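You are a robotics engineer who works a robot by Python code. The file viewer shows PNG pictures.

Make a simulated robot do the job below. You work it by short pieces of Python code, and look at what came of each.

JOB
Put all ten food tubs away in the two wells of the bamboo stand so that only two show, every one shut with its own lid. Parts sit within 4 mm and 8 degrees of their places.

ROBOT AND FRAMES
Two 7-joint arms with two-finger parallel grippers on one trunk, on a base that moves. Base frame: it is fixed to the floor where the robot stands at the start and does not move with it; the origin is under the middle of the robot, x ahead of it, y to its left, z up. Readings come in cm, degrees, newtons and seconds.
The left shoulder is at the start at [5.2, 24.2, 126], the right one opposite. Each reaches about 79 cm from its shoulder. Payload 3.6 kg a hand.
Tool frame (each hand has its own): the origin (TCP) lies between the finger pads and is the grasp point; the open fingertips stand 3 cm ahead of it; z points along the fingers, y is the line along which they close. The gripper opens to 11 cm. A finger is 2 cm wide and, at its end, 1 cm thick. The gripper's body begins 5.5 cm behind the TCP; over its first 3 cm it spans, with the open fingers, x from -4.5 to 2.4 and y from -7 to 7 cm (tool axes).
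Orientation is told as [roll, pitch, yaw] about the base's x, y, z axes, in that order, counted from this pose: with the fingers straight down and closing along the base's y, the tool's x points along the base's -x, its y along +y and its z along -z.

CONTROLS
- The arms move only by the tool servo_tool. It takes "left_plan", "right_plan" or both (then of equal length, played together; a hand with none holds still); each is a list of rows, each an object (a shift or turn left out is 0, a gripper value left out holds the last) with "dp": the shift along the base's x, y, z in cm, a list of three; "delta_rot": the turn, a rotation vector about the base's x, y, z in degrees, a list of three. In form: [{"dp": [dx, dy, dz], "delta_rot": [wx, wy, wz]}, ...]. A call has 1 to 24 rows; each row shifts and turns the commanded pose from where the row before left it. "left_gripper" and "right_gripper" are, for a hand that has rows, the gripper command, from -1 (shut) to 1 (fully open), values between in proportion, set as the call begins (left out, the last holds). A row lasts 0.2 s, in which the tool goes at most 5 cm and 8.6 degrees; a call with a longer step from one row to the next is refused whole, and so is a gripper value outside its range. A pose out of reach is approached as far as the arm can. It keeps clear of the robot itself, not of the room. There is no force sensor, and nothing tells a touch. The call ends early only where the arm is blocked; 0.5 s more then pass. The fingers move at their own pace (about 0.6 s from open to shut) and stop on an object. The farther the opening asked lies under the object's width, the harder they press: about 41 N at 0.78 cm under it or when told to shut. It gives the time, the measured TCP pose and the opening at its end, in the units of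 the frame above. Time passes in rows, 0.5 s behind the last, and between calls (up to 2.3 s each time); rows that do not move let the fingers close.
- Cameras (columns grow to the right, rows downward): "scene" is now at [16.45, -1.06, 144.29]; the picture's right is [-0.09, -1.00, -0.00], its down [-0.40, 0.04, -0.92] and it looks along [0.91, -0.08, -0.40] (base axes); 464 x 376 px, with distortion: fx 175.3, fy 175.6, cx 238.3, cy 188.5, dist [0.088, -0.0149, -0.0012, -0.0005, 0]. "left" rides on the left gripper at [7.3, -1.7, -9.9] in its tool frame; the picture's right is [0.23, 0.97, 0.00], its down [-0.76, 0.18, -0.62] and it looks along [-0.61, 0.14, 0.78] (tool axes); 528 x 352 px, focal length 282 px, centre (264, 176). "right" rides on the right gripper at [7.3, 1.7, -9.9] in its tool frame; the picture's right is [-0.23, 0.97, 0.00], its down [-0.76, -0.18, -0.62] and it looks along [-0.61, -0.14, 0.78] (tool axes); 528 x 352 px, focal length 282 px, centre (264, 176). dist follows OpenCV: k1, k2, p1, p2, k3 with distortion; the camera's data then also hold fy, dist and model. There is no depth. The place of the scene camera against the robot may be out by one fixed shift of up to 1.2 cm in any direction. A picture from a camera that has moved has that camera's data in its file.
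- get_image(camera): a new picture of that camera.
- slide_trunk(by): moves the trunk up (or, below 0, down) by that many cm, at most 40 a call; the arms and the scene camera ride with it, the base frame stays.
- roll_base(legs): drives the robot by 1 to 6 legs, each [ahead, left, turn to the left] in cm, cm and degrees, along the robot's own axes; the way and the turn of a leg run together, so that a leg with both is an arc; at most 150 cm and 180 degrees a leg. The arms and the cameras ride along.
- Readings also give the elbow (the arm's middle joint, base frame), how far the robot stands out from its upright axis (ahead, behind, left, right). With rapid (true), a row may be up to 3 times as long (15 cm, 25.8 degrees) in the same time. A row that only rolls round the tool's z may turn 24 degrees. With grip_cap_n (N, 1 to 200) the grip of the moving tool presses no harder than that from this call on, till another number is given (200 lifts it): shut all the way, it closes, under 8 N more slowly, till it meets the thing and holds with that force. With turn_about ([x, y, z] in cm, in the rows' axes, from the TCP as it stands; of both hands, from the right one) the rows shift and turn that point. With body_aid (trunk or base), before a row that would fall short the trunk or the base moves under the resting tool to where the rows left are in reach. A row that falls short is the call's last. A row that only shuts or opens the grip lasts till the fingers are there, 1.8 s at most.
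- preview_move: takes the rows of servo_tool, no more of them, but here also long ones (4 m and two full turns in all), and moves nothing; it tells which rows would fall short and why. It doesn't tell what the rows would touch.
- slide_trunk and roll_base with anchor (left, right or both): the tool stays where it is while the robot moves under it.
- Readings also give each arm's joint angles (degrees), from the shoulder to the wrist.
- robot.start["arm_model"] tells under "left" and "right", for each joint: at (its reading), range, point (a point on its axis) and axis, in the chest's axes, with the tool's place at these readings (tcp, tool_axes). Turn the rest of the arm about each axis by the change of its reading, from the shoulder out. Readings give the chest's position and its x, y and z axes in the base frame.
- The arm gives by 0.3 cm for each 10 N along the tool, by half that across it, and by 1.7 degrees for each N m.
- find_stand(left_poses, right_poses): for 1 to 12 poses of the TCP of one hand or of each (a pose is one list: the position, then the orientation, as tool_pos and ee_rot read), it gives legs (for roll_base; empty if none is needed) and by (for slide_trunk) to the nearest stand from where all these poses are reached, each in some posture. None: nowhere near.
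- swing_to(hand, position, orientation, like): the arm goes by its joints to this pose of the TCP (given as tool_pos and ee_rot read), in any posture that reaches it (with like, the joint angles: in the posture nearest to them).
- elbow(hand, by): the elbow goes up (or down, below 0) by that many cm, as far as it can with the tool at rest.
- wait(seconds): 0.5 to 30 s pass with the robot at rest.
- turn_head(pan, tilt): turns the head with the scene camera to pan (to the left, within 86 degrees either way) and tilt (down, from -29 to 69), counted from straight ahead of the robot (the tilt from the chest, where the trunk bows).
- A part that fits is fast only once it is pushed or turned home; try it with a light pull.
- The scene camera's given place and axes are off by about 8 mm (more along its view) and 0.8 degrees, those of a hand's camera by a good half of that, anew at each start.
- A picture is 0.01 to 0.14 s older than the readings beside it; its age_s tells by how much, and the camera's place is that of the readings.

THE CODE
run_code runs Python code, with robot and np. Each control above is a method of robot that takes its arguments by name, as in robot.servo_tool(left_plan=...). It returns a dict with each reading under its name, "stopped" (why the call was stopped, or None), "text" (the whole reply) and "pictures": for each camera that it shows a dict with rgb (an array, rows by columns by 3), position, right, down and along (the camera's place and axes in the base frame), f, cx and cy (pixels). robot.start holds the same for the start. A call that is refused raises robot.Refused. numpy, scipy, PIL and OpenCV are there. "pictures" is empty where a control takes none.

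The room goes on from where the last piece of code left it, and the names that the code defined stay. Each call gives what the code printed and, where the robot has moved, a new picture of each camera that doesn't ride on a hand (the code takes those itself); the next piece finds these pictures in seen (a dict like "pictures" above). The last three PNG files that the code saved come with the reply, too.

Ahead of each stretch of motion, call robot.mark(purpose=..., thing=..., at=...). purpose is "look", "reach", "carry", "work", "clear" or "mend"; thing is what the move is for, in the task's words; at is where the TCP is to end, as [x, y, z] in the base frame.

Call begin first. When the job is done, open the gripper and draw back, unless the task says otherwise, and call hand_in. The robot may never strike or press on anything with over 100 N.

Request:
begin()

```text
The code runs in /workdir/runs/start0.
clock: 0.0
left_tool_pos: [45.26, 9.26, 119.65]
left_ee_rot: [0.0, 0.2, 0.1]
left_gripper_width: 10.98
left_joint angles: [113.9, 26.3, -91.6, 96.1, 146.6, -116.6, 109.4]
left_elbow: [32.99, 35.42, 135.48]
right_tool_pos: [41.88, -38.61, 113.37]
right_ee_rot: [-0.1, 0.0, 0.0]
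right_gripper_width: 11.0
right_joint angles: [85.5, 71.2, -66.4, 108.3, 140.0, -132.2, 85.1]
right_elbow: [17.95, -52.7, 125.06]
trunk travel left (down, up): [-37.5, 38.8]
robot x, y, heading: [0.17, -0.09, -0.0]
stands out: [50.7, 27.0, 41.5, 59.9]
chest position: [3.23, 0.05, 126.0]
chest axes: [[0.996, 0.0, -0.0891], [0.0, 1.0, 0.0001], [0.0891, -0.0001, 0.996]]
head pan, tilt: [-5.3, 23.7]
at 0 s; pictures: scene
```

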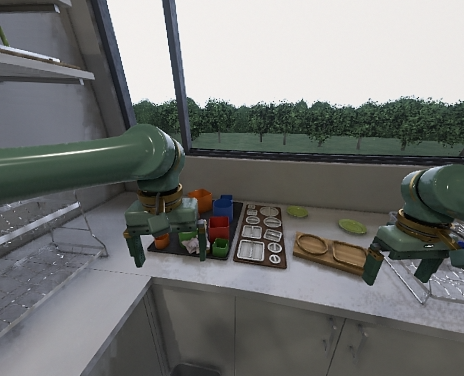

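```python
from PIL import Image
import cv2, json
print(robot.start.keys())
for k,v in robot.start.items():
    if k not in ('pictures',): print(k, v)
def save(p,name,s=2):
    im=Image.fromarray(p['rgb']); im=im.resize((im.width*s,im.height*s),Image.LANCZOS); im.save(name)
P={}
for c in ['scene','left','right']:
    r=robot.get_image(camera=c); p=r['pictures'][c]; P[c]=p
    print(c,{k:v for k,v in p.items() if k!='rgb'})
    save(p,c+'.png',3 if c=='scene' else 2)
```

```text
dict_keys(['stopped', 'text', 'clock', 'left_tool_pos', 'left_ee_rot', 'left_gripper_width', 'left_joint angles', 'left_elbow', 'right_tool_pos', 'right_ee_rot', 'right_gripper_width', 'right_joint angles', 'right_elbow', 'trunk travel left (down, up)', 'robot x, y, heading', 'stands out', 'chest position', 'chest axes', 'head pan, tilt', 'pictures', 'arm_model'])
stopped None
text clock: 0.0
left_tool_pos: [45.26, 9.26, 119.65]
left_ee_rot: [0.0, 0.2, 0.1]
left_gripper_width: 10.98
left_joint angles: [113.9, 26.3, -91.6, 96.1, 146.6, -116.6, 109.4]
left_elbow: [32.99, 35.42, 135.48]
right_tool_pos: [41.88, -38.61, 113.37]
right_ee_rot: [-0.1, 0.0, 0.0]
right_gripper_width: 11.0
right_joint angles: [85.5, 71.2, -66.4, 108.3, 140.0, -132.2, 85.1]
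right_elbow: [17.95, -52.7, 125.06]
trunk travel left (down, up): [-37.5, 38.8]
robot x, y, heading: [0.17, -0.09, -0.0]
stands out: [50.7, 27.0, 41.5, 59.9]
chest position: [3.23, 0.05, 126.0]
chest axes: [[0.996, 0.0, -0.0891], [0.0, 1.0, 0.0001], [0.0891, -0.0001, 0.996]]
head pan, tilt: [-5.3, 23.7]
clock 0.0
left_tool_pos [45.26, 9.26, 119.65]
left_ee_rot [0.0, 0.2, 0.1]
left_gripper_width 10.98
left_joint angles [113.9, 26.3, -91.6, 96.1, 146.6, -116.6, 109.4]
left_elbow [32.99, 35.42, 135.48]
right_tool_pos [41.88, -38.61, 113.37]
right_ee_rot [-0.1, 0.0, 0.0]
right_gripper_width 11.0
right_joint angles [85.5, 71.2, -66.4, 108.3, 140.0, -132.2, 85.1]
right_elbow [17.95, -52.7, 125.06]
trunk travel left (down, up) [-37.5, 38.8]
robot x, y, heading [0.17, -0.09, -0.0]
stands out [50.7, 27.0, 41.5, 59.9]
chest position [3.23, 0.05, 126.0]
chest axes [[0.996, 0.0, -0.0891], [0.0, 1.0, 0.0001], [0.0891, -0.0001, 0.996]]
head pan, tilt [-5.3, 23.7]
arm_model {'left': {'at': [113.94, 26.34, -91.58, 96.14, 146.59, -116.62, 109.36], 'range': [[-66.0, 170.0], [-23.0, 147.0], [-147.0, 147.0], [2.0, 144.0], [-164.0, 164.0], [-164.0, 164.0], [-172.0, 172.0]], 'point': [[1.94, 17.38, 0.02], [1.94, 24.19, 0.02], [9.6, 28.34, 3.43], [28.7, 35.42, 11.83], [34.22, 27.78, 13.99], [40.61, 9.41, 16.25], [41.1, 9.41, 10.77]], 'axis': [[0.0, -1.0, 0.0001], [-0.4063, 0.0001, 0.9138], [-0.8189, -0.4437, -0.364], [0.3949, 0.0247, -0.9184], [-0.3264, 0.9382, -0.1152], [-0.8582, 0.2868, 0.4257], [-0.0887, 0.0, 0.9961]], 'slides': [False, False, False, False, False, False, False], 'tcp': [42.29, 9.41, -2.68], 'tool_axes': [[-0.9961, -0.0003, -0.0887], [-0.0003, 1.0, 0.0], [0.0887, 0.0, -0.9961]]}, 'right': {'at': [85.47, 71.16, -66.44, 108.26, 140.05, -132.25, 85.12], 'range': [[-66.0, 170.0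], [-23.0, 147.0], [-147.0, 147.0], [2.0, 144.0], [-164.0, 164.0], [-164.0, 164.0], [-172.0, 172.0]], 'point': [[1.94, -17.35, 0.02], [1.94, -24.15, 0.03], [4.95, -33.01, -0.21], [14.6, -52.82, 0.2], [23.22, -49.84, 3.4], [37.91, -38.53, 9.7], [38.4, -38.53, 4.22]], 'axis': [[0.0, -1.0, 0.0001], [-0.0785, -0.0001, -0.9969], [0.322, -0.9464, -0.0252], [-0.3052, -0.129, 0.9435], [0.7502, 0.5778, 0.3216], [0.904, -0.0736, -0.4212], [0.0892, -0.0009, -0.996]], 'slides': [False, False, False, False, False, False, False], 'tcp': [39.61, -38.55, -9.23], 'tool_axes': [[-0.996, -0.0006, -0.0891], [-0.0005, 1.0, -0.0009], [0.0892, -0.0009, -0.996]]}}
scene {'position': array([ 16.45,  -1.06, 144.29]), 'right': array([-9.160e-02, -9.958e-01, -1.000e-04]), 'down': array([-0.4012,  0.037 , -0.9152]), 'along': array([ 0.9114, -0.0838, -0.4029]), 'f': 175.3, 'cx': 238.3, 'cy': 188.5, 'fy': 175.6, 'dist': array([ 0.088 , -0.0149, -0.0012, -0.0005,  0.    ]), 'model': 'radial', 'age_s': 0.033}
left {'position': array([ 37.85,   7.69, 129.58]), 'right': array([-2.273e-01,  9.738e-01,  8.000e-04]), 'down': array([0.7624, 0.1775, 0.6223]), 'along': array([ 0.6059,  0.1421, -0.7828]), 'f': 282.0, 'cx': 264.0, 'cy': 176.0, 'age_s': 0.046}
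right {'position': array([ 34.61, -36.77, 123.21]), 'right': array([ 0.2272,  0.9738, -0.0017]), 'down': array([ 0.7615, -0.1767,  0.6237]), 'along': array([ 0.607 , -0.143 , -0.7818]), 'f': 282.0, 'cx': 264.0, 'cy': 176.0, 'age_s': 0.044}
at 0 s; pictures: scene.png, left.png, right.png
```

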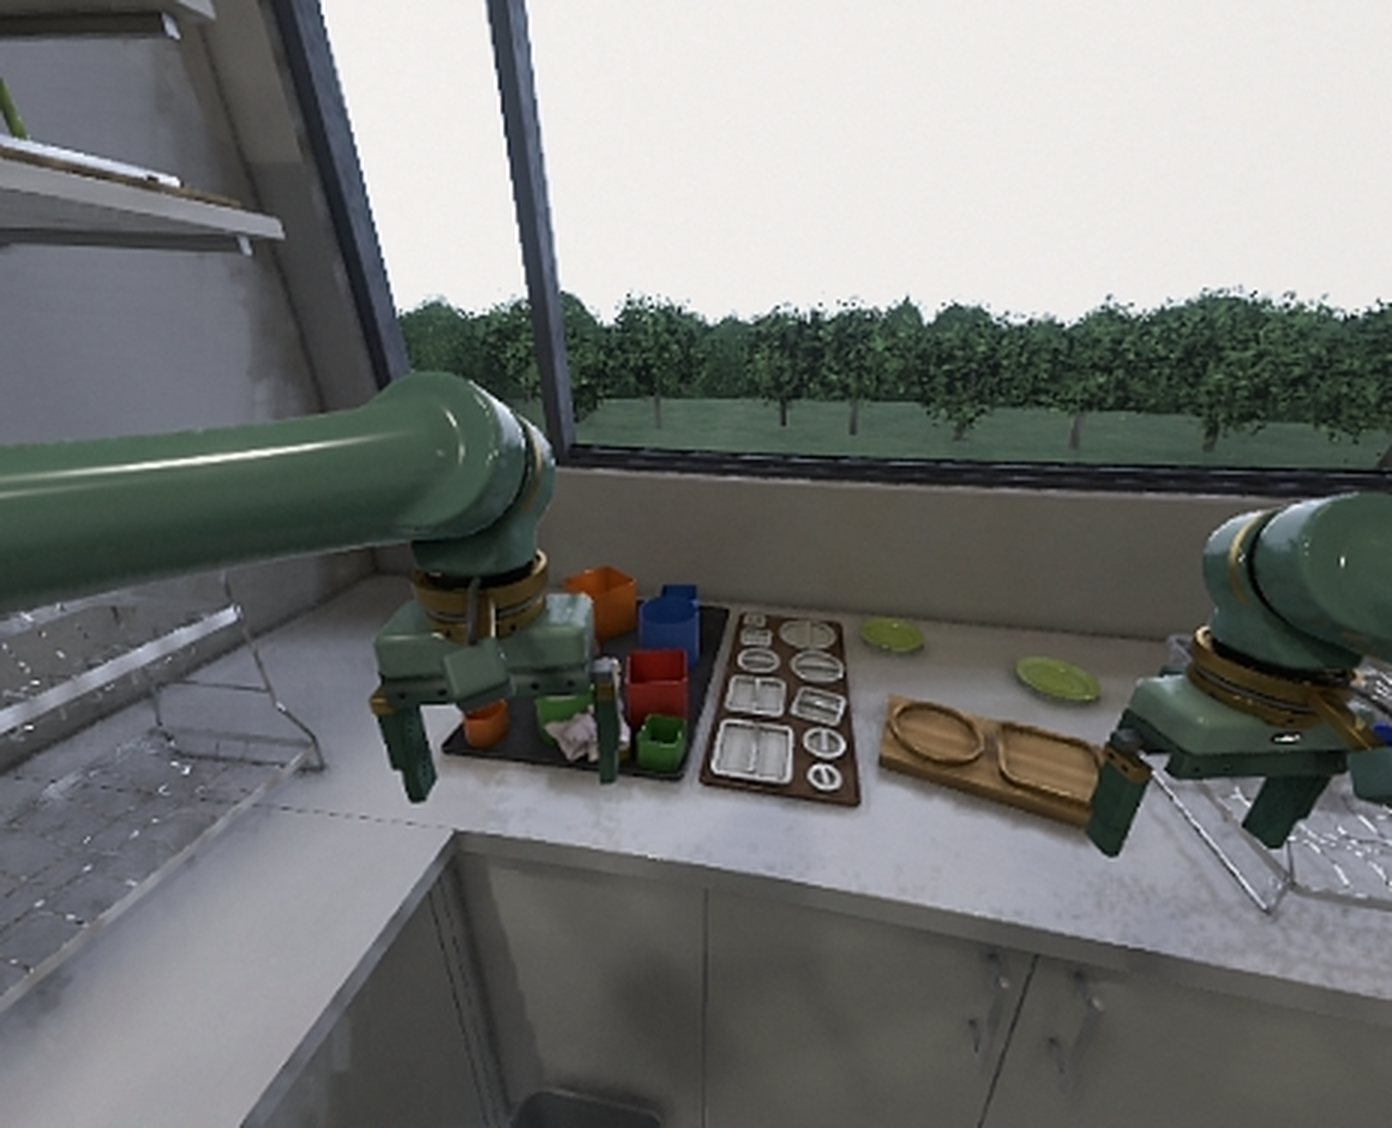

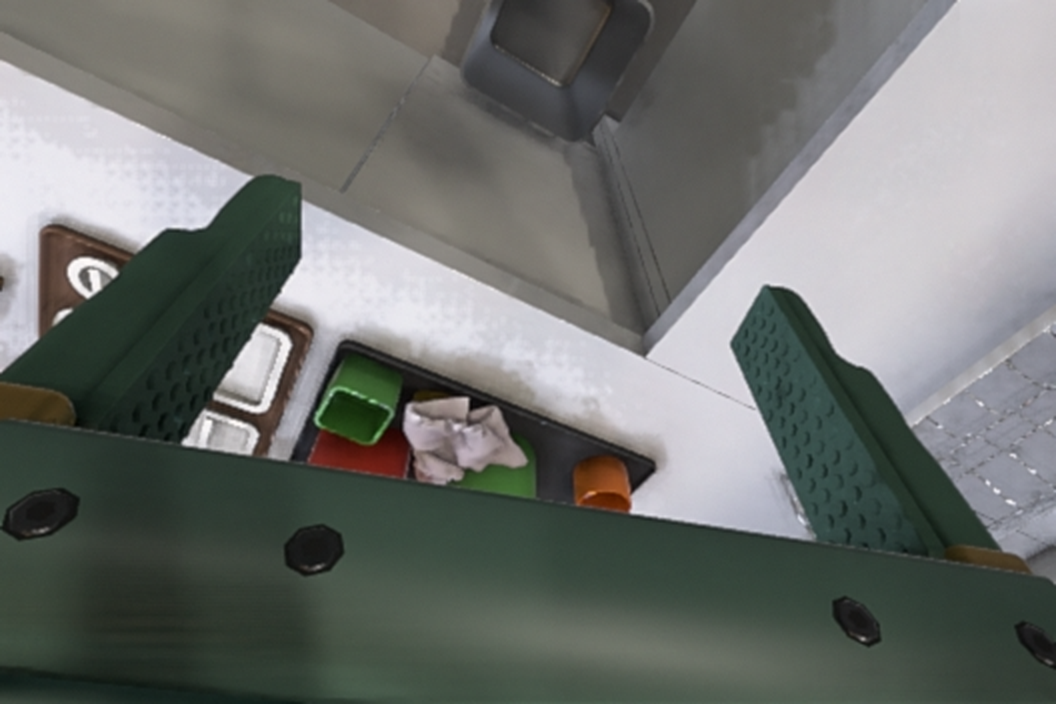

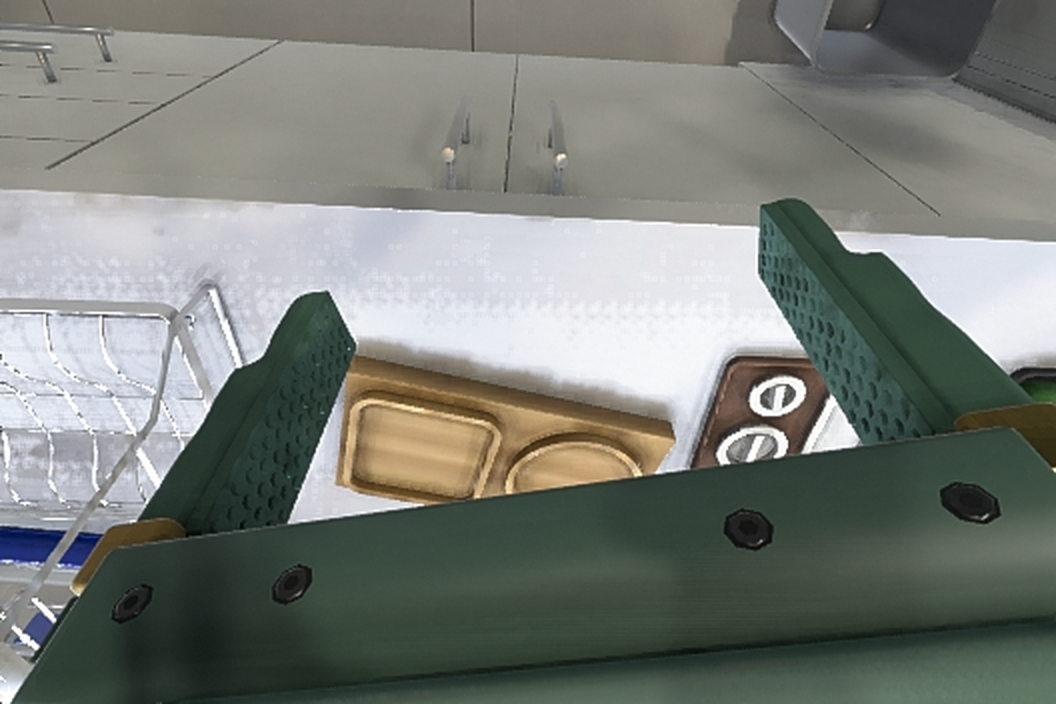

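```python
def ray(p,u,v):
    if 'dist' in p and p.get('dist') is not None:
        K=np.array([[p['f'],0,p['cx']],[0,p.get('fy',p['f']),p['cy']],[0,0,1]])
        x,y=cv2.undistortPoints(np.array([[[u,v]]],float),K,np.array(p['dist'],float))[0,0]
    else:
        x,y=(u-p['cx'])/p['f'],(v-p['cy'])/p['f']
    d=np.array(p['along'])+x*np.array(p['right'])+y*np.array(p['down'])
    return np.array(p['position'],float),d/np.linalg.norm(d)
def onz(p,u,v,z):
    o,d=ray(p,u,v); return o+d*(z-o[2])/d[2]
def tri(obs):
    A=np.zeros((3,3));b=np.zeros(3);R=[]
    for p,u,v in obs:
        o,d=ray(p,u,v);M=np.eye(3)-np.outer(d,d);A+=M;b+=M@o;R.append((o,M))
    X=np.linalg.solve(A,b)
    return X,[round(float(np.linalg.norm(M@(X-o))),2) for o,M in R]
def proj(p,X):
    X=np.atleast_2d(np.array(X,float))-np.array(p['position'])
    x=X@np.array(p['right']);y=X@np.array(p['down']);z=X@np.array(p['along'])
    x=x/z;y=y/z
    if p.get('dist') is not None:
        k1,k2,p1,p2,k3=p['dist'];r2=x*x+y*y;rad=1+k1*r2+k2*r2*r2+k3*r2**3
        x,y=x*rad+2*p1*x*y+p2*(r2+2*x*x),y*rad+p1*(r2+2*y*y)+2*p2*x*y
    return np.stack([p['f']*x+p['cx'],p.get('fy',p['f'])*y+p['cy']],1)
np.set_printoptions(precision=2,suppress=True,linewidth=160)
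S,L,R=P['scene'],P['left'],P['right']
print('corner',tri([(S,455/3,830/3),(L,646/2,357/2)]))
print('smalllid',tri([(S,824/3,776/3),(L,93/2,277/2),(R,778/2,396/2)]))
print('tray corner',tri([(S,860/3,803/3),(L,42/2,227/2),(R,728/2,356/2)]))
print('mat',tri([(S,443/3,748/3),(L,656/2,464/2)]))
def crop(p,box,name,s=8):
    im=Image.fromarray(p['rgb']).crop(box); im=im.resize((im.width*s,im.height*s),Image.BICUBIC); im.save(name)
crop(S,(140,180,300,280),'a.png')
```

```text
corner (array([72.62, 29.09, 81.77]), [0.02, 0.02])
smalllid (array([ 71.82, -22.79,  86.95]), [1.17, 0.83, 0.7])
tray corner (array([ 68.09, -26.63,  85.59]), [1.04, 0.7, 0.41])
mat (array([92.93, 38.79, 78.14]), [0.0, 0.0])
at 0 s; pictures: a.png
```

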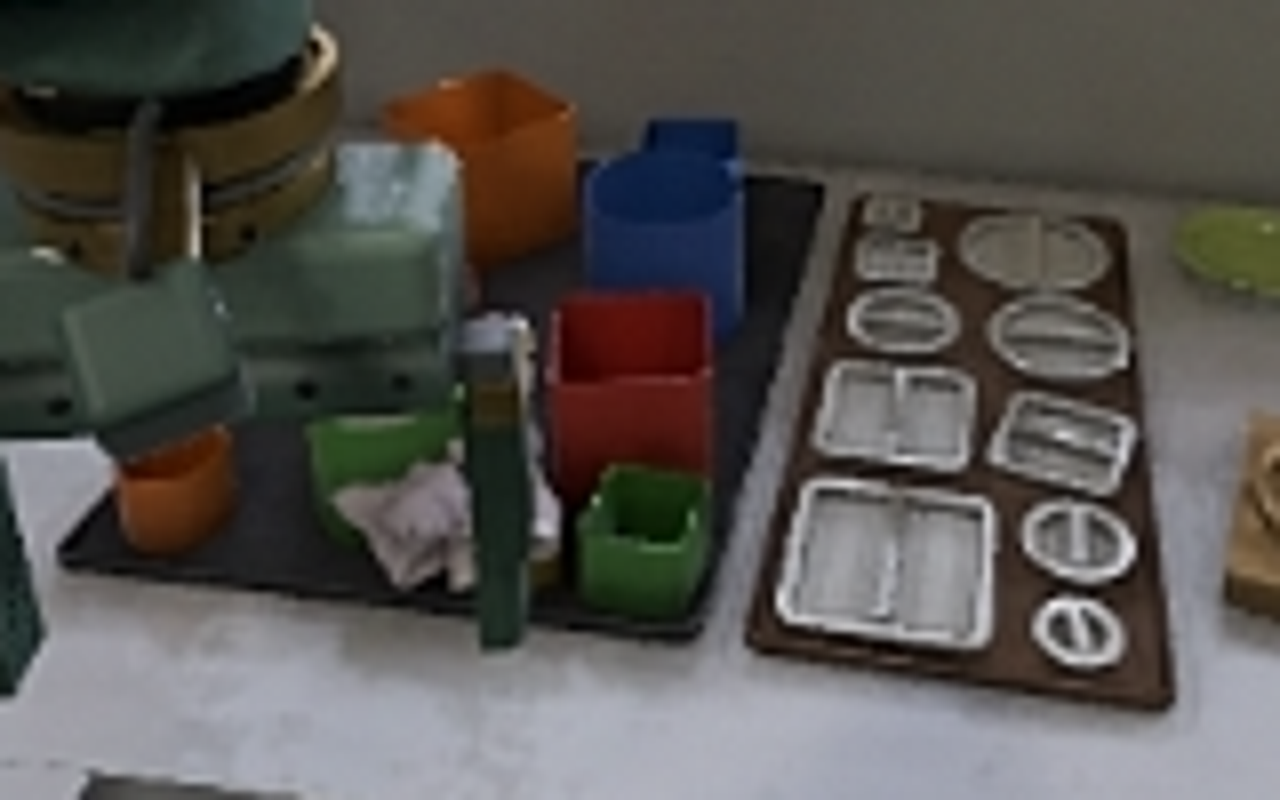

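```python
z=85.5
for n,(u,v) in dict(corner=(455,830),edgeR=(1391,998),edgeM=(900,910),leftedge=(243,1125),matFL=(443,748),matFR=(682,779),matBR=(729,609),trayFL=(700,783),trayFR=(860,804),trayBR=(847,620),trayBL=(740,614),standFL=(880,767),wall=(1000,625),wall2=(380,575),rack=(1270,910),rackL=(322,768),plate1=(893,636),plate2=(1057,680)).items():
    print(n,onz(S,u/3,v/3,z))
print()
for n,(u,v) in dict(corner=(646,357),e1=(0,62),e2=(958,0),matFR=(343,340),matFL=(656,464)).items(): print(n,onz(L,u/2,v/2,z))
for n,(u,v) in dict(e1=(0,189),e2=(1055,240),stFL=(675,430),stFR=(355,355)).items(): print(n,onz(R,u/2,v/2,z))
```

```text
corner [69.27 27.31 85.5 ]
edgeR [ 44.05 -66.84  85.5 ]
edgeM [ 54.13 -24.95  85.5 ]
leftedge [43.77 33.78 85.5 ]
matFL [84.43 34.36 85.5 ]
matFR [74.27 -1.64 85.5 ]
matBR [124.07 -14.26  85.5 ]
trayFL [73.3  -4.16 85.5 ]
trayFR [ 67.95 -25.52  85.5 ]
trayBR [116.64 -39.93  85.5 ]
trayBL [121.46 -16.5   85.5 ]
standFL [ 74.11 -30.73  85.5 ]
wall [111.88 -71.85  85.5 ]
wall2 [151.17  73.43  85.5 ]
rack [ 52.19 -64.41  85.5 ]
rackL [82.47 49.72 85.5 ]
plate1 [109.24 -47.34  85.5 ]
plate2 [ 92.38 -70.37  85.5 ]

corner [69.9 27.4 85.5]
e1 [ 54.89 -26.69  85.5 ]
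e2 [36.22 36.83 85.5 ]
matFR [74.62 -2.33 85.5 ]
matFL [85.05 34.33 85.5 ]
e1 [ 41.45 -76.17  85.5 ]
e2 [62.38 -3.43 85.5 ]
stFL [ 76.41 -32.09  85.5 ]
stFR [ 60.85 -58.23  85.5 ]
at 0 s; pictures: none, as the robot has not moved
```

```python
th=np.radians(-15)
U=np.array([np.cos(th),np.sin(th),0]);V=np.array([-np.sin(th),np.cos(th),0])
def W(u,v,z): return (U*u+V*v+np.array([0,0,z]))
def C(X): X=np.array(X,float); return np.array([X@U,X@V,X[2]])
for n,(u,v,z) in dict(bigor=(602,578,97),blueR=(669,604,96),blueS=(680,590,91),red=(657,667,94),gr=(661,728,91),orS=(485,712,91),lid1=(754,622,87),lid2=(807,634,87),lid3=(753,752,87),lid4=(824,776,87),wellR=(935,733,89),wellS=(1050,760,89)).items():
    print(n,C(onz(S,u/3,v/3,z)))
def pose(u,v,z,yaw=-15): return [*map(float,W(u,v,z)),0,0,yaw]
for nm,kw in dict(a=dict(left_poses=[pose(115,12,90)]),b=dict(left_poses=[pose(115,30,90)]),c=dict(right_poses=[pose(115,0,90)]),d=dict(right_poses=[pose(115,0,90),pose(85,-30,90)],left_poses=[pose(115,30,90),pose(78,45,90)])).items():
    try:
        r=robot.find_stand(**kw); print(nm,r['text'])
    except Exception as e: print(nm,e)
```

```text
bigor [111.56  43.78  97.  ]
blueR [104.4   27.48  96.  ]
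blueS [120.53  29.21  91.  ]
red [86.33 24.96 94.  ]
gr [75.72 21.51 91.  ]
orS [75.1  48.82 91.  ]
lid1 [115.89  11.75  87.  ]
lid2 [112.84   0.39  87.  ]
lid3 [77.5   8.01 87.  ]
lid4 [74.74 -2.27 87.  ]
wellR [ 84.26 -18.49  89.  ]
wellS [ 81.76 -32.73  89.  ]
a legs: None
by: None
b legs: None
by: None
c legs: [[30.0, -22.5, 0.0], [0.0, 0.0, 60.0]]
by: -20.0
d legs: None
by: None
at 0 s; pictures: scene
```

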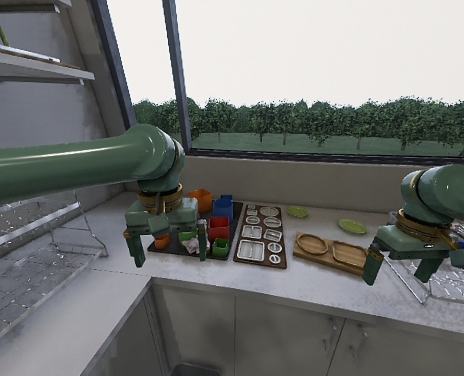

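```python
import time
for u in [80,90,95,100,105,110,115,120]:
    for hand,v in [('left',25),('right',-5)]:
        r=robot.find_stand(**{hand+'_poses':[pose(u,v,91)]})
        print(u,hand,r['legs'],r['by'])
for x in [60,65,70,75,80,85,90]:
    r=robot.preview_move(left_plan=[{'dp':[x-45.26,24-9.26,92-119.65]}]); print(x,r['text'])
```

```text
80 left [[22.5, -15.0, 0.0]] -30.0
80 right [[15.0, -7.5, 0.0]] -30.0
90 left [[30.0, -22.5, 0.0], [0.0, 0.0, -15.0]] -20.0
90 right [[30.0, -22.5, 0.0]] -20.0
95 left [[30.0, -22.5, 0.0], [0.0, 0.0, -30.0]] -20.0
95 right [[22.5, -15.0, 0.0], [0.0, 0.0, 15.0]] -30.0
100 left [[30.0, -22.5, 0.0], [0.0, 0.0, -30.0]] -20.0
100 right [[30.0, -22.5, 0.0], [0.0, 0.0, 30.0]] -10.0
105 left [[30.0, -22.5, 0.0], [0.0, 0.0, -30.0]] -20.0
105 right [[30.0, -22.5, 0.0], [0.0, 0.0, 30.0]] -20.0
110 left None None
110 right [[30.0, -22.5, 0.0], [0.0, 0.0, 60.0]] -20.0
115 left None None
115 right [[30.0, -22.5, 0.0], [0.0, 0.0, 60.0]] -20.0
120 left None None
120 right None None
60 every row is in reach
65 left hand would fall short: row 1 (row 1: the arm is stretched; short by 1.7 cm and 0.0 degrees; the last pose is in reach with the trunk moved by -15.0 cm; with body_aid the robot looks for a place from which the rows are in reach)
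70 left hand would fall short: row 1 (row 1: the arm is stretched; short by 8.4 cm and 0.0 degrees; the last pose is in reach with the trunk moved by -15.0 cm; with body_aid the robot looks for a place from which the rows are in reach)
75 left hand would fall short: row 1 (row 1: the arm is stretched; short by 14.3 cm and 0.0 degrees; the last pose is in reach with the trunk moved by -30.0 cm; with body_aid the robot looks for a place from which the rows are in reach)
80 left hand would fall short: row 1 (row 1: the arm is stretched; short by 19.8 cm and 0.0 degrees; no clear posture reaches the last pose from here; it does with the base 10.0 cm ahead and 0.0 to the left and the trunk moved by -30.0; with body_aid the robot looks for a place from which the rows are in reach)
85 left hand would fall short: row 1 (row 1: the arm is stretched; short by 25.2 cm and 0.0 degrees; no clear posture reaches the last pose from here; it does with the base 20.0 cm ahead and 0.0 to the left and the trunk moved by -15.0; with body_aid the robot looks for a place from which the rows are in reach)
90 left hand would fall short: row 1 (row 1: the arm is stretched; short by 30.4 cm and 0.0 degrees; no clear posture reaches the last pose from here; it does with the base 20.0 cm ahead and 0.0 to the left and the trunk moved by -30.0; with body_aid the robot looks for a place from which the rows are in reach)
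at 0 s; pictures: scene
```

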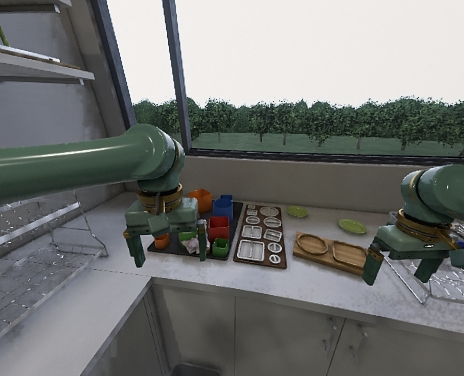

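```python
crop(S,(140,320,260,376),'a.png',8)
crop(L,(200,0,360,100),'b.png',6)
crop(R,(360,0,528,80),'c.png',6)
import re
for z in (92,):
  for x in np.arange(66,82,1.0):
    r=robot.preview_move(left_plan=[{'dp':[x-45.26,24-9.26,z-119.65]}]); print(x,re.findall(r'degrees; (.*?); with body',r['text']))
```

```text
66.0 ['the last pose is in reach with the trunk moved by -15.0 cm']
67.0 ['the last pose is in reach with the trunk moved by -20.0 cm']
68.0 ['the last pose is in reach with the trunk moved by -10.0 cm']
69.0 ['the last pose is in reach with the trunk moved by -25.0 cm']
70.0 ['the last pose is in reach with the trunk moved by -15.0 cm']
71.0 ['the last pose is in reach with the trunk moved by -20.0 cm']
72.0 ['the last pose is in reach with the trunk moved by -20.0 cm']
73.0 ['the last pose is in reach with the trunk moved by -25.0 cm']
74.0 ['the last pose is in reach with the trunk moved by -30.0 cm']
75.0 ['the last pose is in reach with the trunk moved by -30.0 cm']
76.0 ['no clear posture reaches the last pose from here; it does with the base 10.0 cm ahead and 0.0 to the left and the trunk moved by -15.0']
77.0 ['no clear posture reaches the last pose from here; it does with the base 10.0 cm ahead and 0.0 to the left and the trunk moved by -30.0']
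78.0 ['no clear posture reaches the last pose from here; it does with the base 10.0 cm ahead and 0.0 to the left and the trunk moved by -30.0']
79.0 ['no clear posture reaches the last pose from here; it does with the base 10.0 cm ahead and 0.0 to the left and the trunk moved by -30.0']
80.0 ['no clear posture reaches the last pose from here; it does with the base 10.0 cm ahead and 0.0 to the left and the trunk moved by -30.0']
81.0 ['no clear posture reaches the last pose from here; it does with the base 20.0 cm ahead and 0.0 to the left and the trunk moved by -15.0']
at 0 s; pictures: scene, a.png, b.png, c.png
```

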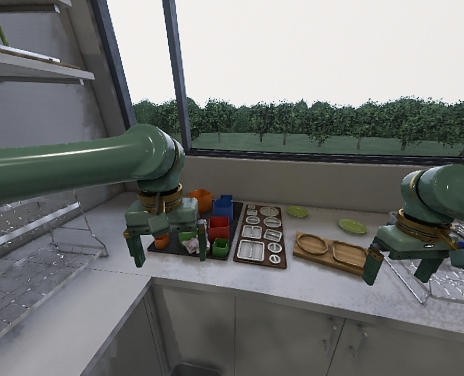

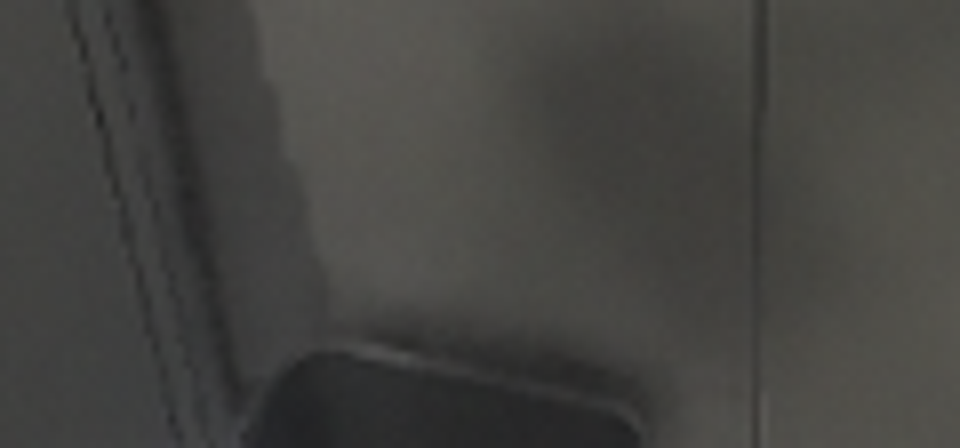

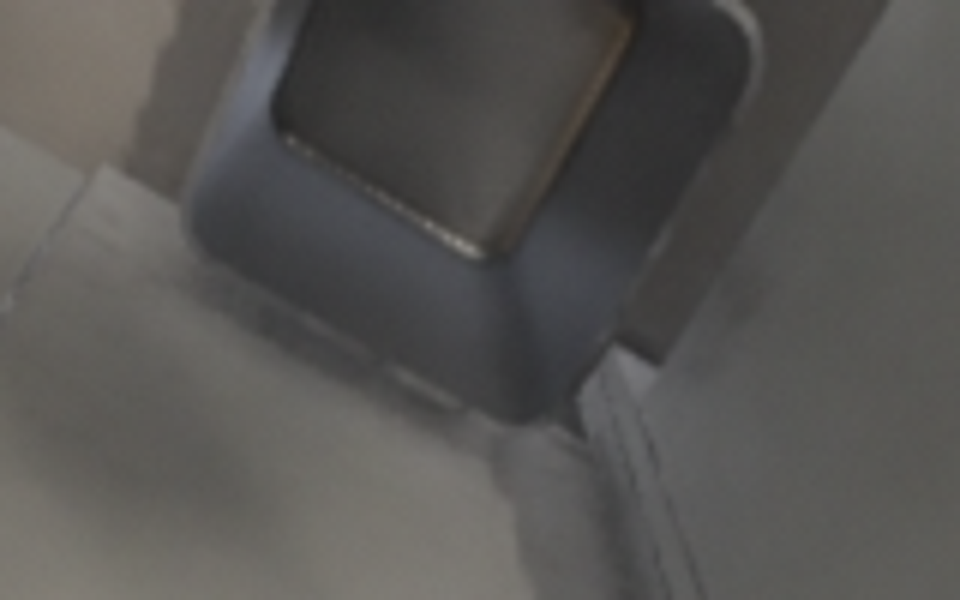

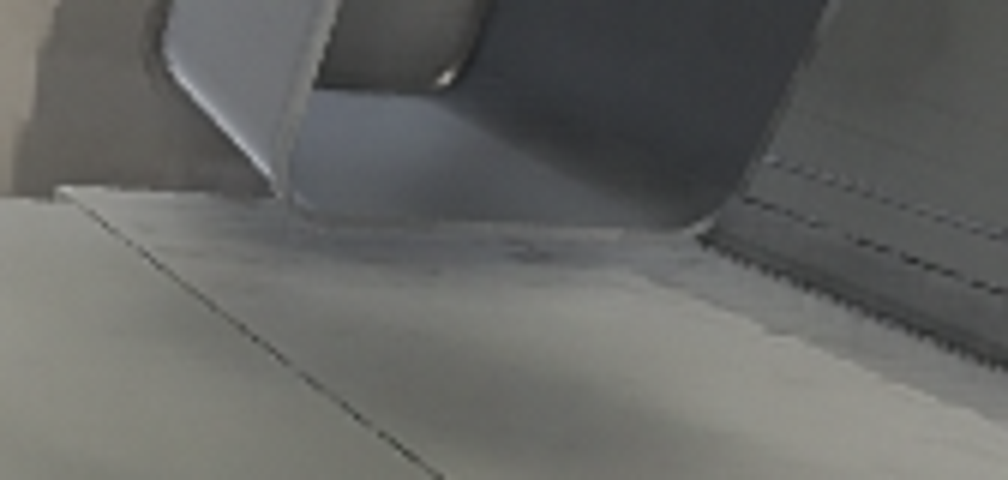

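```python
a,e=tri([(S,140+650/8,320+405/8),(L,200+175/6,245/6),(R,360+275/6,228/6)]);print(C(a),e)
b,e=tri([(S,140+310/8,320+342/8),(L,200+535/6,440/6),(R,360+705/6,238/6)]);print(C(b),e)
print(C(onz(L,200+770/6,15/6,b[2])))
for v in [-20,-10,0,10,20,30,40,50]:
  for u in [85,95,100,105,110,115]:
    out=[]
    for hand in ['left','right']:
        r=robot.find_stand(**{hand+'_poses':[pose(u,v,91)]})
        if r['legs'] is None: out.append(None);continue
        lg=r['legs']; p=np.array([lg[0][0],lg[0][1],0]) if lg else np.zeros(3)
        out.append((C(p)[:2].round(0).tolist(),sum(l[2] for l in lg),r['by']))
    print(v,u,out)
```

```text
[61.88 18.7  26.42] [0.77, 1.18, 1.04]
[61.83 41.87 25.34] [0.28, 0.89, 1.06]
[36.01 41.23 25.34]
-20 85 [([31.0, -30.0], -15.0, -10.0), ([26.0, -9.0], 0.0, -10.0)]
-20 95 [([29.0, -23.0], -30.0, -30.0), ([35.0, -14.0], 0.0, -20.0)]
-20 100 [([35.0, -14.0], -60.0, -10.0), ([35.0, -14.0], 15.0, -10.0)]
-20 105 [([35.0, -14.0], -60.0, -20.0), ([35.0, -14.0], 15.0, -20.0)]
-20 110 [([35.0, -14.0], -90.0, -20.0), ([35.0, -14.0], 30.0, -20.0)]
-20 115 [([35.0, -14.0], -90.0, -20.0), ([35.0, -14.0], 30.0, -20.0)]
-10 85 [([35.0, -14.0], -15.0, -10.0), ([26.0, -9.0], 0.0, -20.0)]
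-10 95 [([35.0, -14.0], -30.0, -20.0), ([26.0, -9.0], 15.0, -30.0)]
-10 100 [([35.0, -14.0], -60.0, 0.0), ([35.0, -14.0], 15.0, -20.0)]
-10 105 [([35.0, -14.0], -60.0, -10.0), ([35.0, -14.0], 30.0, -20.0)]
-10 110 [([35.0, -14.0], -60.0, -20.0), ([35.0, -14.0], 60.0, -20.0)]
-10 115 [([35.0, -14.0], -60.0, -20.0), ([35.0, -14.0], 60.0, -20.0)]
0 85 [([35.0, -14.0], 0.0, -20.0), ([16.0, -3.0], 15.0, -30.0)]
0 95 [([35.0, -14.0], -30.0, -10.0), ([35.0, -14.0], 15.0, -20.0)]
0 100 [([35.0, -14.0], -30.0, -20.0), ([35.0, -14.0], 30.0, -20.0)]
0 105 [([35.0, -14.0], -60.0, -10.0), ([35.0, -14.0], 60.0, -10.0)]
0 110 [([35.0, -14.0], -60.0, -20.0), ([35.0, -14.0], 60.0, -20.0)]
0 115 [([35.0, -14.0], -60.0, -20.0), ([35.0, -14.0], 60.0, -20.0)]
10 85 [([35.0, -14.0], 0.0, -20.0), ([16.0, -3.0], 30.0, -20.0)]
10 95 [([35.0, -14.0], -15.0, -20.0), ([35.0, -14.0], 30.0, -20.0)]
10 100 [([35.0, -14.0], -30.0, -20.0), ([35.0, -14.0], 60.0, -10.0)]
10 105 [([35.0, -14.0], -60.0, -20.0), ([35.0, -14.0], 60.0, -20.0)]
10 110 [([35.0, -14.0], -60.0, -20.0), ([35.0, -14.0], 60.0, -30.0)]
10 115 [([35.0, -14.0], -60.0, -20.0), ([35.0, -14.0], 60.0, -30.0)]
20 85 [([35.0, -14.0], 0.0, -20.0), ([26.0, -9.0], 30.0, -30.0)]
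20 95 [([35.0, -14.0], -30.0, -10.0), ([26.0, -9.0], 60.0, -30.0)]
20 100 [([35.0, -14.0], -30.0, -20.0), ([35.0, -14.0], 60.0, -20.0)]
20 105 [([35.0, -14.0], -60.0, -20.0), ([35.0, -14.0], 60.0, -30.0)]
20 110 [([35.0, -14.0], -60.0, -20.0), ([35.0, -14.0], 60.0, -30.0)]
20 115 [None, None]
30 85 [([35.0, -14.0], 0.0, -20.0), ([26.0, -9.0], 60.0, -20.0)]
30 95 [([35.0, -14.0], -30.0, -20.0), ([35.0, -14.0], 60.0, -30.0)]
30 100 [([35.0, -14.0], -30.0, -20.0), ([35.0, -14.0], 60.0, -30.0)]
30 105 [([35.0, -14.0], -60.0, -20.0), ([35.0, -14.0], 60.0, -30.0)]
30 110 [None, None]
30 115 [None, None]
40 85 [([35.0, -14.0], -15.0, -20.0), ([35.0, -14.0], 90.0, -20.0)]
40 95 [([35.0, -14.0], -30.0, -20.0), ([35.0, -14.0], 90.0, -20.0)]
40 100 [None, None]
40 105 [None, None]
40 110 [None, None]
40 115 [None, None]
50 85 [([35.0, -14.0], -15.0, -20.0), ([35.0, -14.0], 90.0, -30.0)]
50 95 [None, None]
50 100 [None, None]
50 105 [None, None]
50 110 [None, None]
50 115 [None, None]
at 0 s; pictures: scene
```

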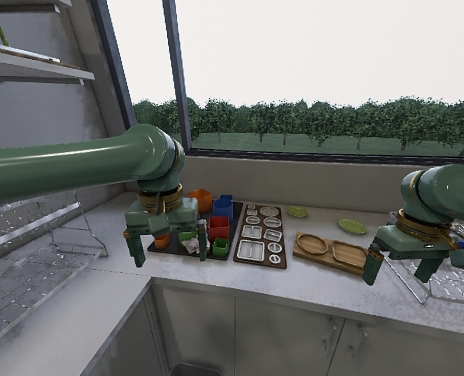

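```python
ST=dict(robot.start)
def upd(r):
    global ST
    for k,v in r.items():
        if k not in('pictures','text'): ST[k]=v
    if r.get('stopped'): print('STOPPED',r['stopped'],r['text'])
    return r
def base():
    x,y,h=ST['robot x, y, heading']; return np.array([x,y,0.]),h
def leg_to(u,v):
    p,h=base(); d=W(u,v,0)-p; c,s=np.cos(np.radians(h)),np.sin(np.radians(h))
    return [float(c*d[0]+s*d[1]),float(-s*d[0]+c*d[1])]
robot.mark(purpose='reach',thing='food tubs',at=[64,-44,119.6])
r=upd(robot.roll_base(legs=[[17,-4,-45]])); print(ST['robot x, y, heading'])
r=upd(robot.roll_base(legs=[leg_to(32,-12)+[0]])); print(r['text']); print(C(base()[0]))
r=upd(robot.turn_head(pan=52,tilt=45))
S1=robot.get_image(camera='scene')['pictures']['scene']; save(S1,'scene.png',3)
L1=robot.get_image(camera='left')['pictures']['left']; save(L1,'left.png',2)
```

```text
[13.69, -9.61, -45.3]
clock: 5.9
left_tool_pos: [65.98, -45.72, 119.68]
left_ee_rot: [0.0, 0.1, -45.3]
left_gripper_width: 10.98
left_joint angles: [113.9, 26.3, -91.6, 96.1, 146.6, -116.6, 109.3]
left_elbow: [75.99, -18.58, 135.23]
right_tool_pos: [29.69, -77.07, 113.42]
right_ee_rot: [0.0, 0.1, -45.3]
right_gripper_width: 11.0
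right_joint angles: [85.5, 71.1, -66.5, 108.2, 140.1, -132.3, 85.1]
right_elbow: [2.7, -70.01, 125.22]
trunk travel left (down, up): [-37.5, 38.8]
robot x, y, heading: [27.34, -19.99, -45.1]
stands out: [50.8, 31.5, 41.5, 59.9]
chest position: [29.95, -22.47, 126.17]
chest axes: [[0.7006, -0.7079, -0.0893], [0.7108, 0.7034, 0.0004], [0.0625, -0.0637, 0.996]]
head pan, tilt: [-5.3, 23.7]
[ 31.58 -12.23   0.  ]
at 8 s; pictures: scene, scene.png, left.png
```

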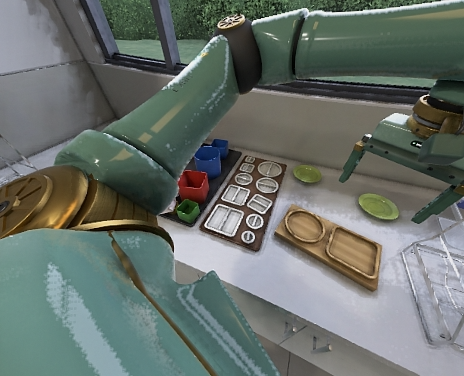

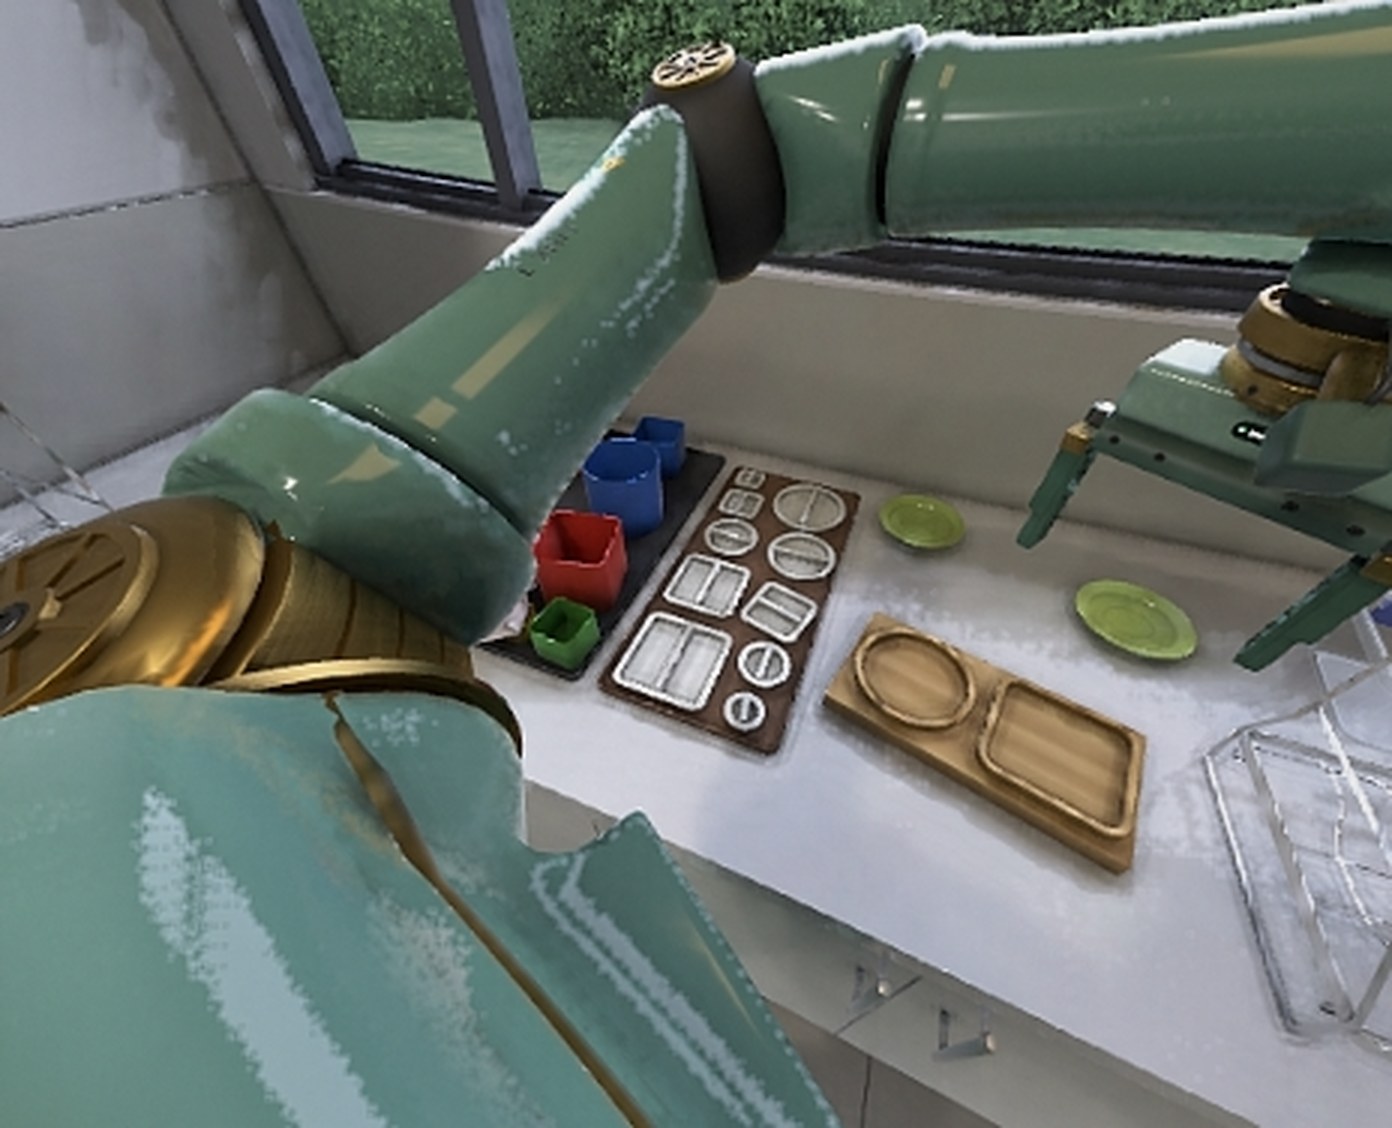

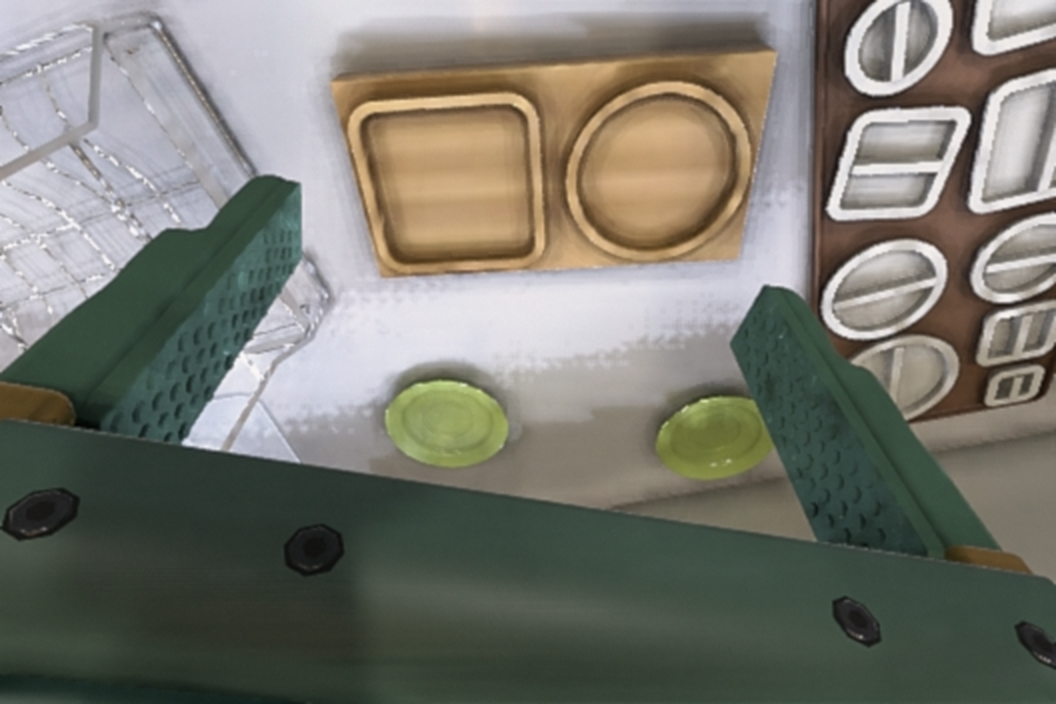

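```python
from scipy.spatial.transform import Rotation as Rot, Slerp
from scipy.optimize import least_squares
R0=np.diag([-1.,1,-1])
def Rm(rpy): return Rot.from_euler('xyz',rpy,degrees=True).as_matrix()@R0
def rpy(R): return Rot.from_matrix(R@R0).as_euler('xyz',degrees=True)
def cur(h='left'): return np.array(ST[h+'_tool_pos'],float),Rm(ST[h+'_ee_rot'])
def ori(yawc,lean=0,roll=0): return Rm([roll,-lean,yawc-15])   # yaw counted from the counter's normal
def rows_for(way,start=None,h='left',step=4.5,astep=8.0,ease=True):
    p,R=start if start is not None else cur(h)
    rows=[]
    for w in way:
        q,Q=np.array(w[0],float),w[1]; st=w[2] if len(w)>2 else step
        rv=Rot.from_matrix(Q@R.T).as_rotvec(degrees=True)
        n=max(1,int(np.ceil(max(np.linalg.norm(q-p)/st,np.linalg.norm(rv)/astep)-1e-9)))
        rows+=[{'dp':((q-p)/n).tolist(),'delta_rot':(rv/n).tolist()} for _ in range(n)]
        p,R=q,Q
    return rows
def go(way,grip=None,h='left',step=4.5,astep=8.0,start=None,hold=0,**kw):
    rows=rows_for(way,start,h,step,astep)+[{'dp':[0,0,0]}]*hold
    for i in range(0,len(rows),24):
        a={h+'_plan':rows[i:i+24]}
        if grip is not None: a[h+'_gripper']=float(np.clip(grip/5.5-1,-1,1))
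        r=upd(robot.servo_tool(**a,**kw))
        if r.get('stopped'): break
    p,R=cur(h)
    if way:
        e=p-np.array(way[-1][0]); ea=np.linalg.norm(Rot.from_matrix(R@way[-1][1].T).as_rotvec(degrees=True))
        print('at',C(p),'err',C(e),round(ea,2),'w',ST[h+'_gripper_width'],'t',ST['clock'])
    return r
def prev(way,h='left',start=None):
    rows=rows_for(way,start,h,step=12,astep=20)
    return robot.preview_move(**{h+'_plan':rows})['text']
VIEWS={}
def snap(name,c='left',s=2,show=True):
    r=robot.get_image(camera=c); p=r['pictures'][c]; upd(r)
    if c!='scene': p['tp'],p['tR']=cur(c); p['w']=ST[c+'_gripper_width']
    VIEWS[name]=p
    if show: save(p,name+'.png',s)
    return p
AM=robot.start['arm_model']
def fk(q,h='left',chest=None):
    m=AM[h]; T=np.eye(4); pts=[]
    for i in range(7):
        a=np.array(m['axis'][i]);a=a/np.linalg.norm(a);pt=np.array(m['point'][i])
        pts.append(T[:3,:3]@pt+T[:3,3])
        Ri=Rot.from_rotvec(a*np.radians(q[i]-m['at'][i])).as_matrix()
        Ti=np.eye(4);Ti[:3,:3]=Ri;Ti[:3,3]=pt-Ri@pt;T=T@Ti
    p=T[:3,:3]@np.array(m['tcp'])+T[:3,3];R=T[:3,:3]@np.array(m['tool_axes']).T
    cp,cR=chest if chest is not None else (np.array(ST['chest position']),np.array(ST['chest axes']).T)
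    return cp+cR@p,cR@R,[cp+cR@x for x in pts]
p,R,pts=fk(ST['left_joint angles']);print(p,rpy(R),[C(x) for x in pts])
L1=snap('v0',show=False)
print(robot.get_image(camera='left').keys())
way=[(W(80,-4,116),ori(-10,-10)),(W(80,18,118),ori(10,-10)),(W(74,34,118),ori(20,-10))]
print(prev(way))
print('tray corner',*[C(tri(o)[0]) for o in [[(S1,775/3,755/3),(P['right'],728/2,356/2),(S,860/3,803/3)],[(S1,823/3,703/3),(P['right'],675/2,440/2),(L1,776/2,52/2)],[(S1,1131/3,868/3),(L1,332/2,80/2)],[(S1,750/3,478/3),(S,754/3,622/3),(L1,1015/2,385/2)]]])
```

```text
[ 66.08 -45.59 119.7 ] [  0.     0.09 -45.33] [array([ 45.17,   0.12, 126.02]), array([ 48.61,   6.  , 126.02]), array([ 57.55,   5.57, 128.73]), array([ 78.2 ,   1.69, 135.38]), array([ 79.26,  -7.78, 137.03]), array([ 75.66, -26.95, 138.7 ]), array([ 75.66, -26.95, 133.2 ])]
dict_keys(['stopped', 'text', 'taken', 'pictures'])
left hand would fall short: row 4, 5, 6 (row 4: joint 1, 3, 5 at its end (1 is at the shoulder); short by 9.5 cm and 9.0 degrees; another posture of the arm reaches the last pose; with body_aid the robot looks for a place from which the rows are in reach)
tray corner [73.3  -7.59 84.25] [ 80.33 -11.33  87.36] [ 73.9  -40.24  86.2 ] [120.61  12.13  84.76]
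at 8 s; pictures: scene
```

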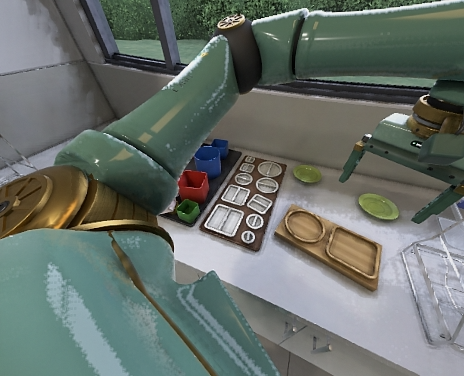

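```python
_old_snap=snap
def snap(name,c='left',s=2,show=True):
    r=robot.get_image(camera=c); p=r['pictures'][c]
    if c!='scene': p['tp'],p['tR']=cur(c); p['w']=ST[c+'_gripper_width']
    VIEWS[name]=p
    if show: save(p,name+'.png',s)
    return p
for way in [
 [(W(82,-4,110),ori(-10,-10)),(W(82,18,110),ori(10,-10)),(W(76,34,110),ori(20,-10))],
 [(W(84,-4,112),ori(-10,0)),(W(84,18,112),ori(10,0)),(W(76,34,112),ori(20,0))],
 [(W(84,-4,112),ori(-30,0)),(W(84,18,112),ori(-30,0)),(W(76,34,112),ori(-30,0))],
 [(W(84,-4,112),ori(0,0)),(W(84,18,112),ori(30,0)),(W(76,34,112),ori(50,0))],
 ]:
    print(prev(way))
```

```text
every row is in reach
every row is in reach
every row is in reach
every row is in reach
at 8 s; pictures: scene
```

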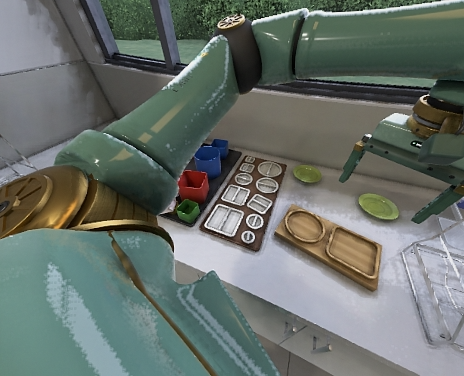

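```python
robot.mark(purpose='look',thing='lids and food tubs',at=W(78,34,111).tolist())
go([(W(82,-2,111),ori(-5,-8))]); snap('v1'); print(ST['left_joint angles'],C(ST['left_elbow']))
go([(W(82,18,111),ori(10,-8))]); snap('v2'); print(ST['left_joint angles'],C(ST['left_elbow']))
go([(W(78,34,111),ori(15,-10))]); snap('v3'); print(ST['left_joint angles'],C(ST['left_elbow']))
```

```text
at [ 82.11  -1.84 111.15] err [0.11 0.16 0.15] 0.32 w 10.98 t 9.5
[109.7, 72.0, -99.7, 115.0, 142.1, -116.5, 107.2] [ 73.69  24.56 128.76]
at [ 82.03  17.98 111.  ] err [ 0.03 -0.02  0.  ] 0.26 w 10.98 t 11.1
[109.2, 102.4, -94.4, 112.3, 145.8, -132.4, 100.5] [ 61.18  34.68 124.91]
at [ 77.98  33.97 110.67] err [-0.02 -0.03 -0.33] 0.33 w 10.98 t 12.5
[97.7, 118.4, -85.4, 98.6, 144.2, -134.8, 76.6] [ 52.69  37.23 125.88]
at 13 s; pictures: scene, v1.png, v2.png, v3.png
```

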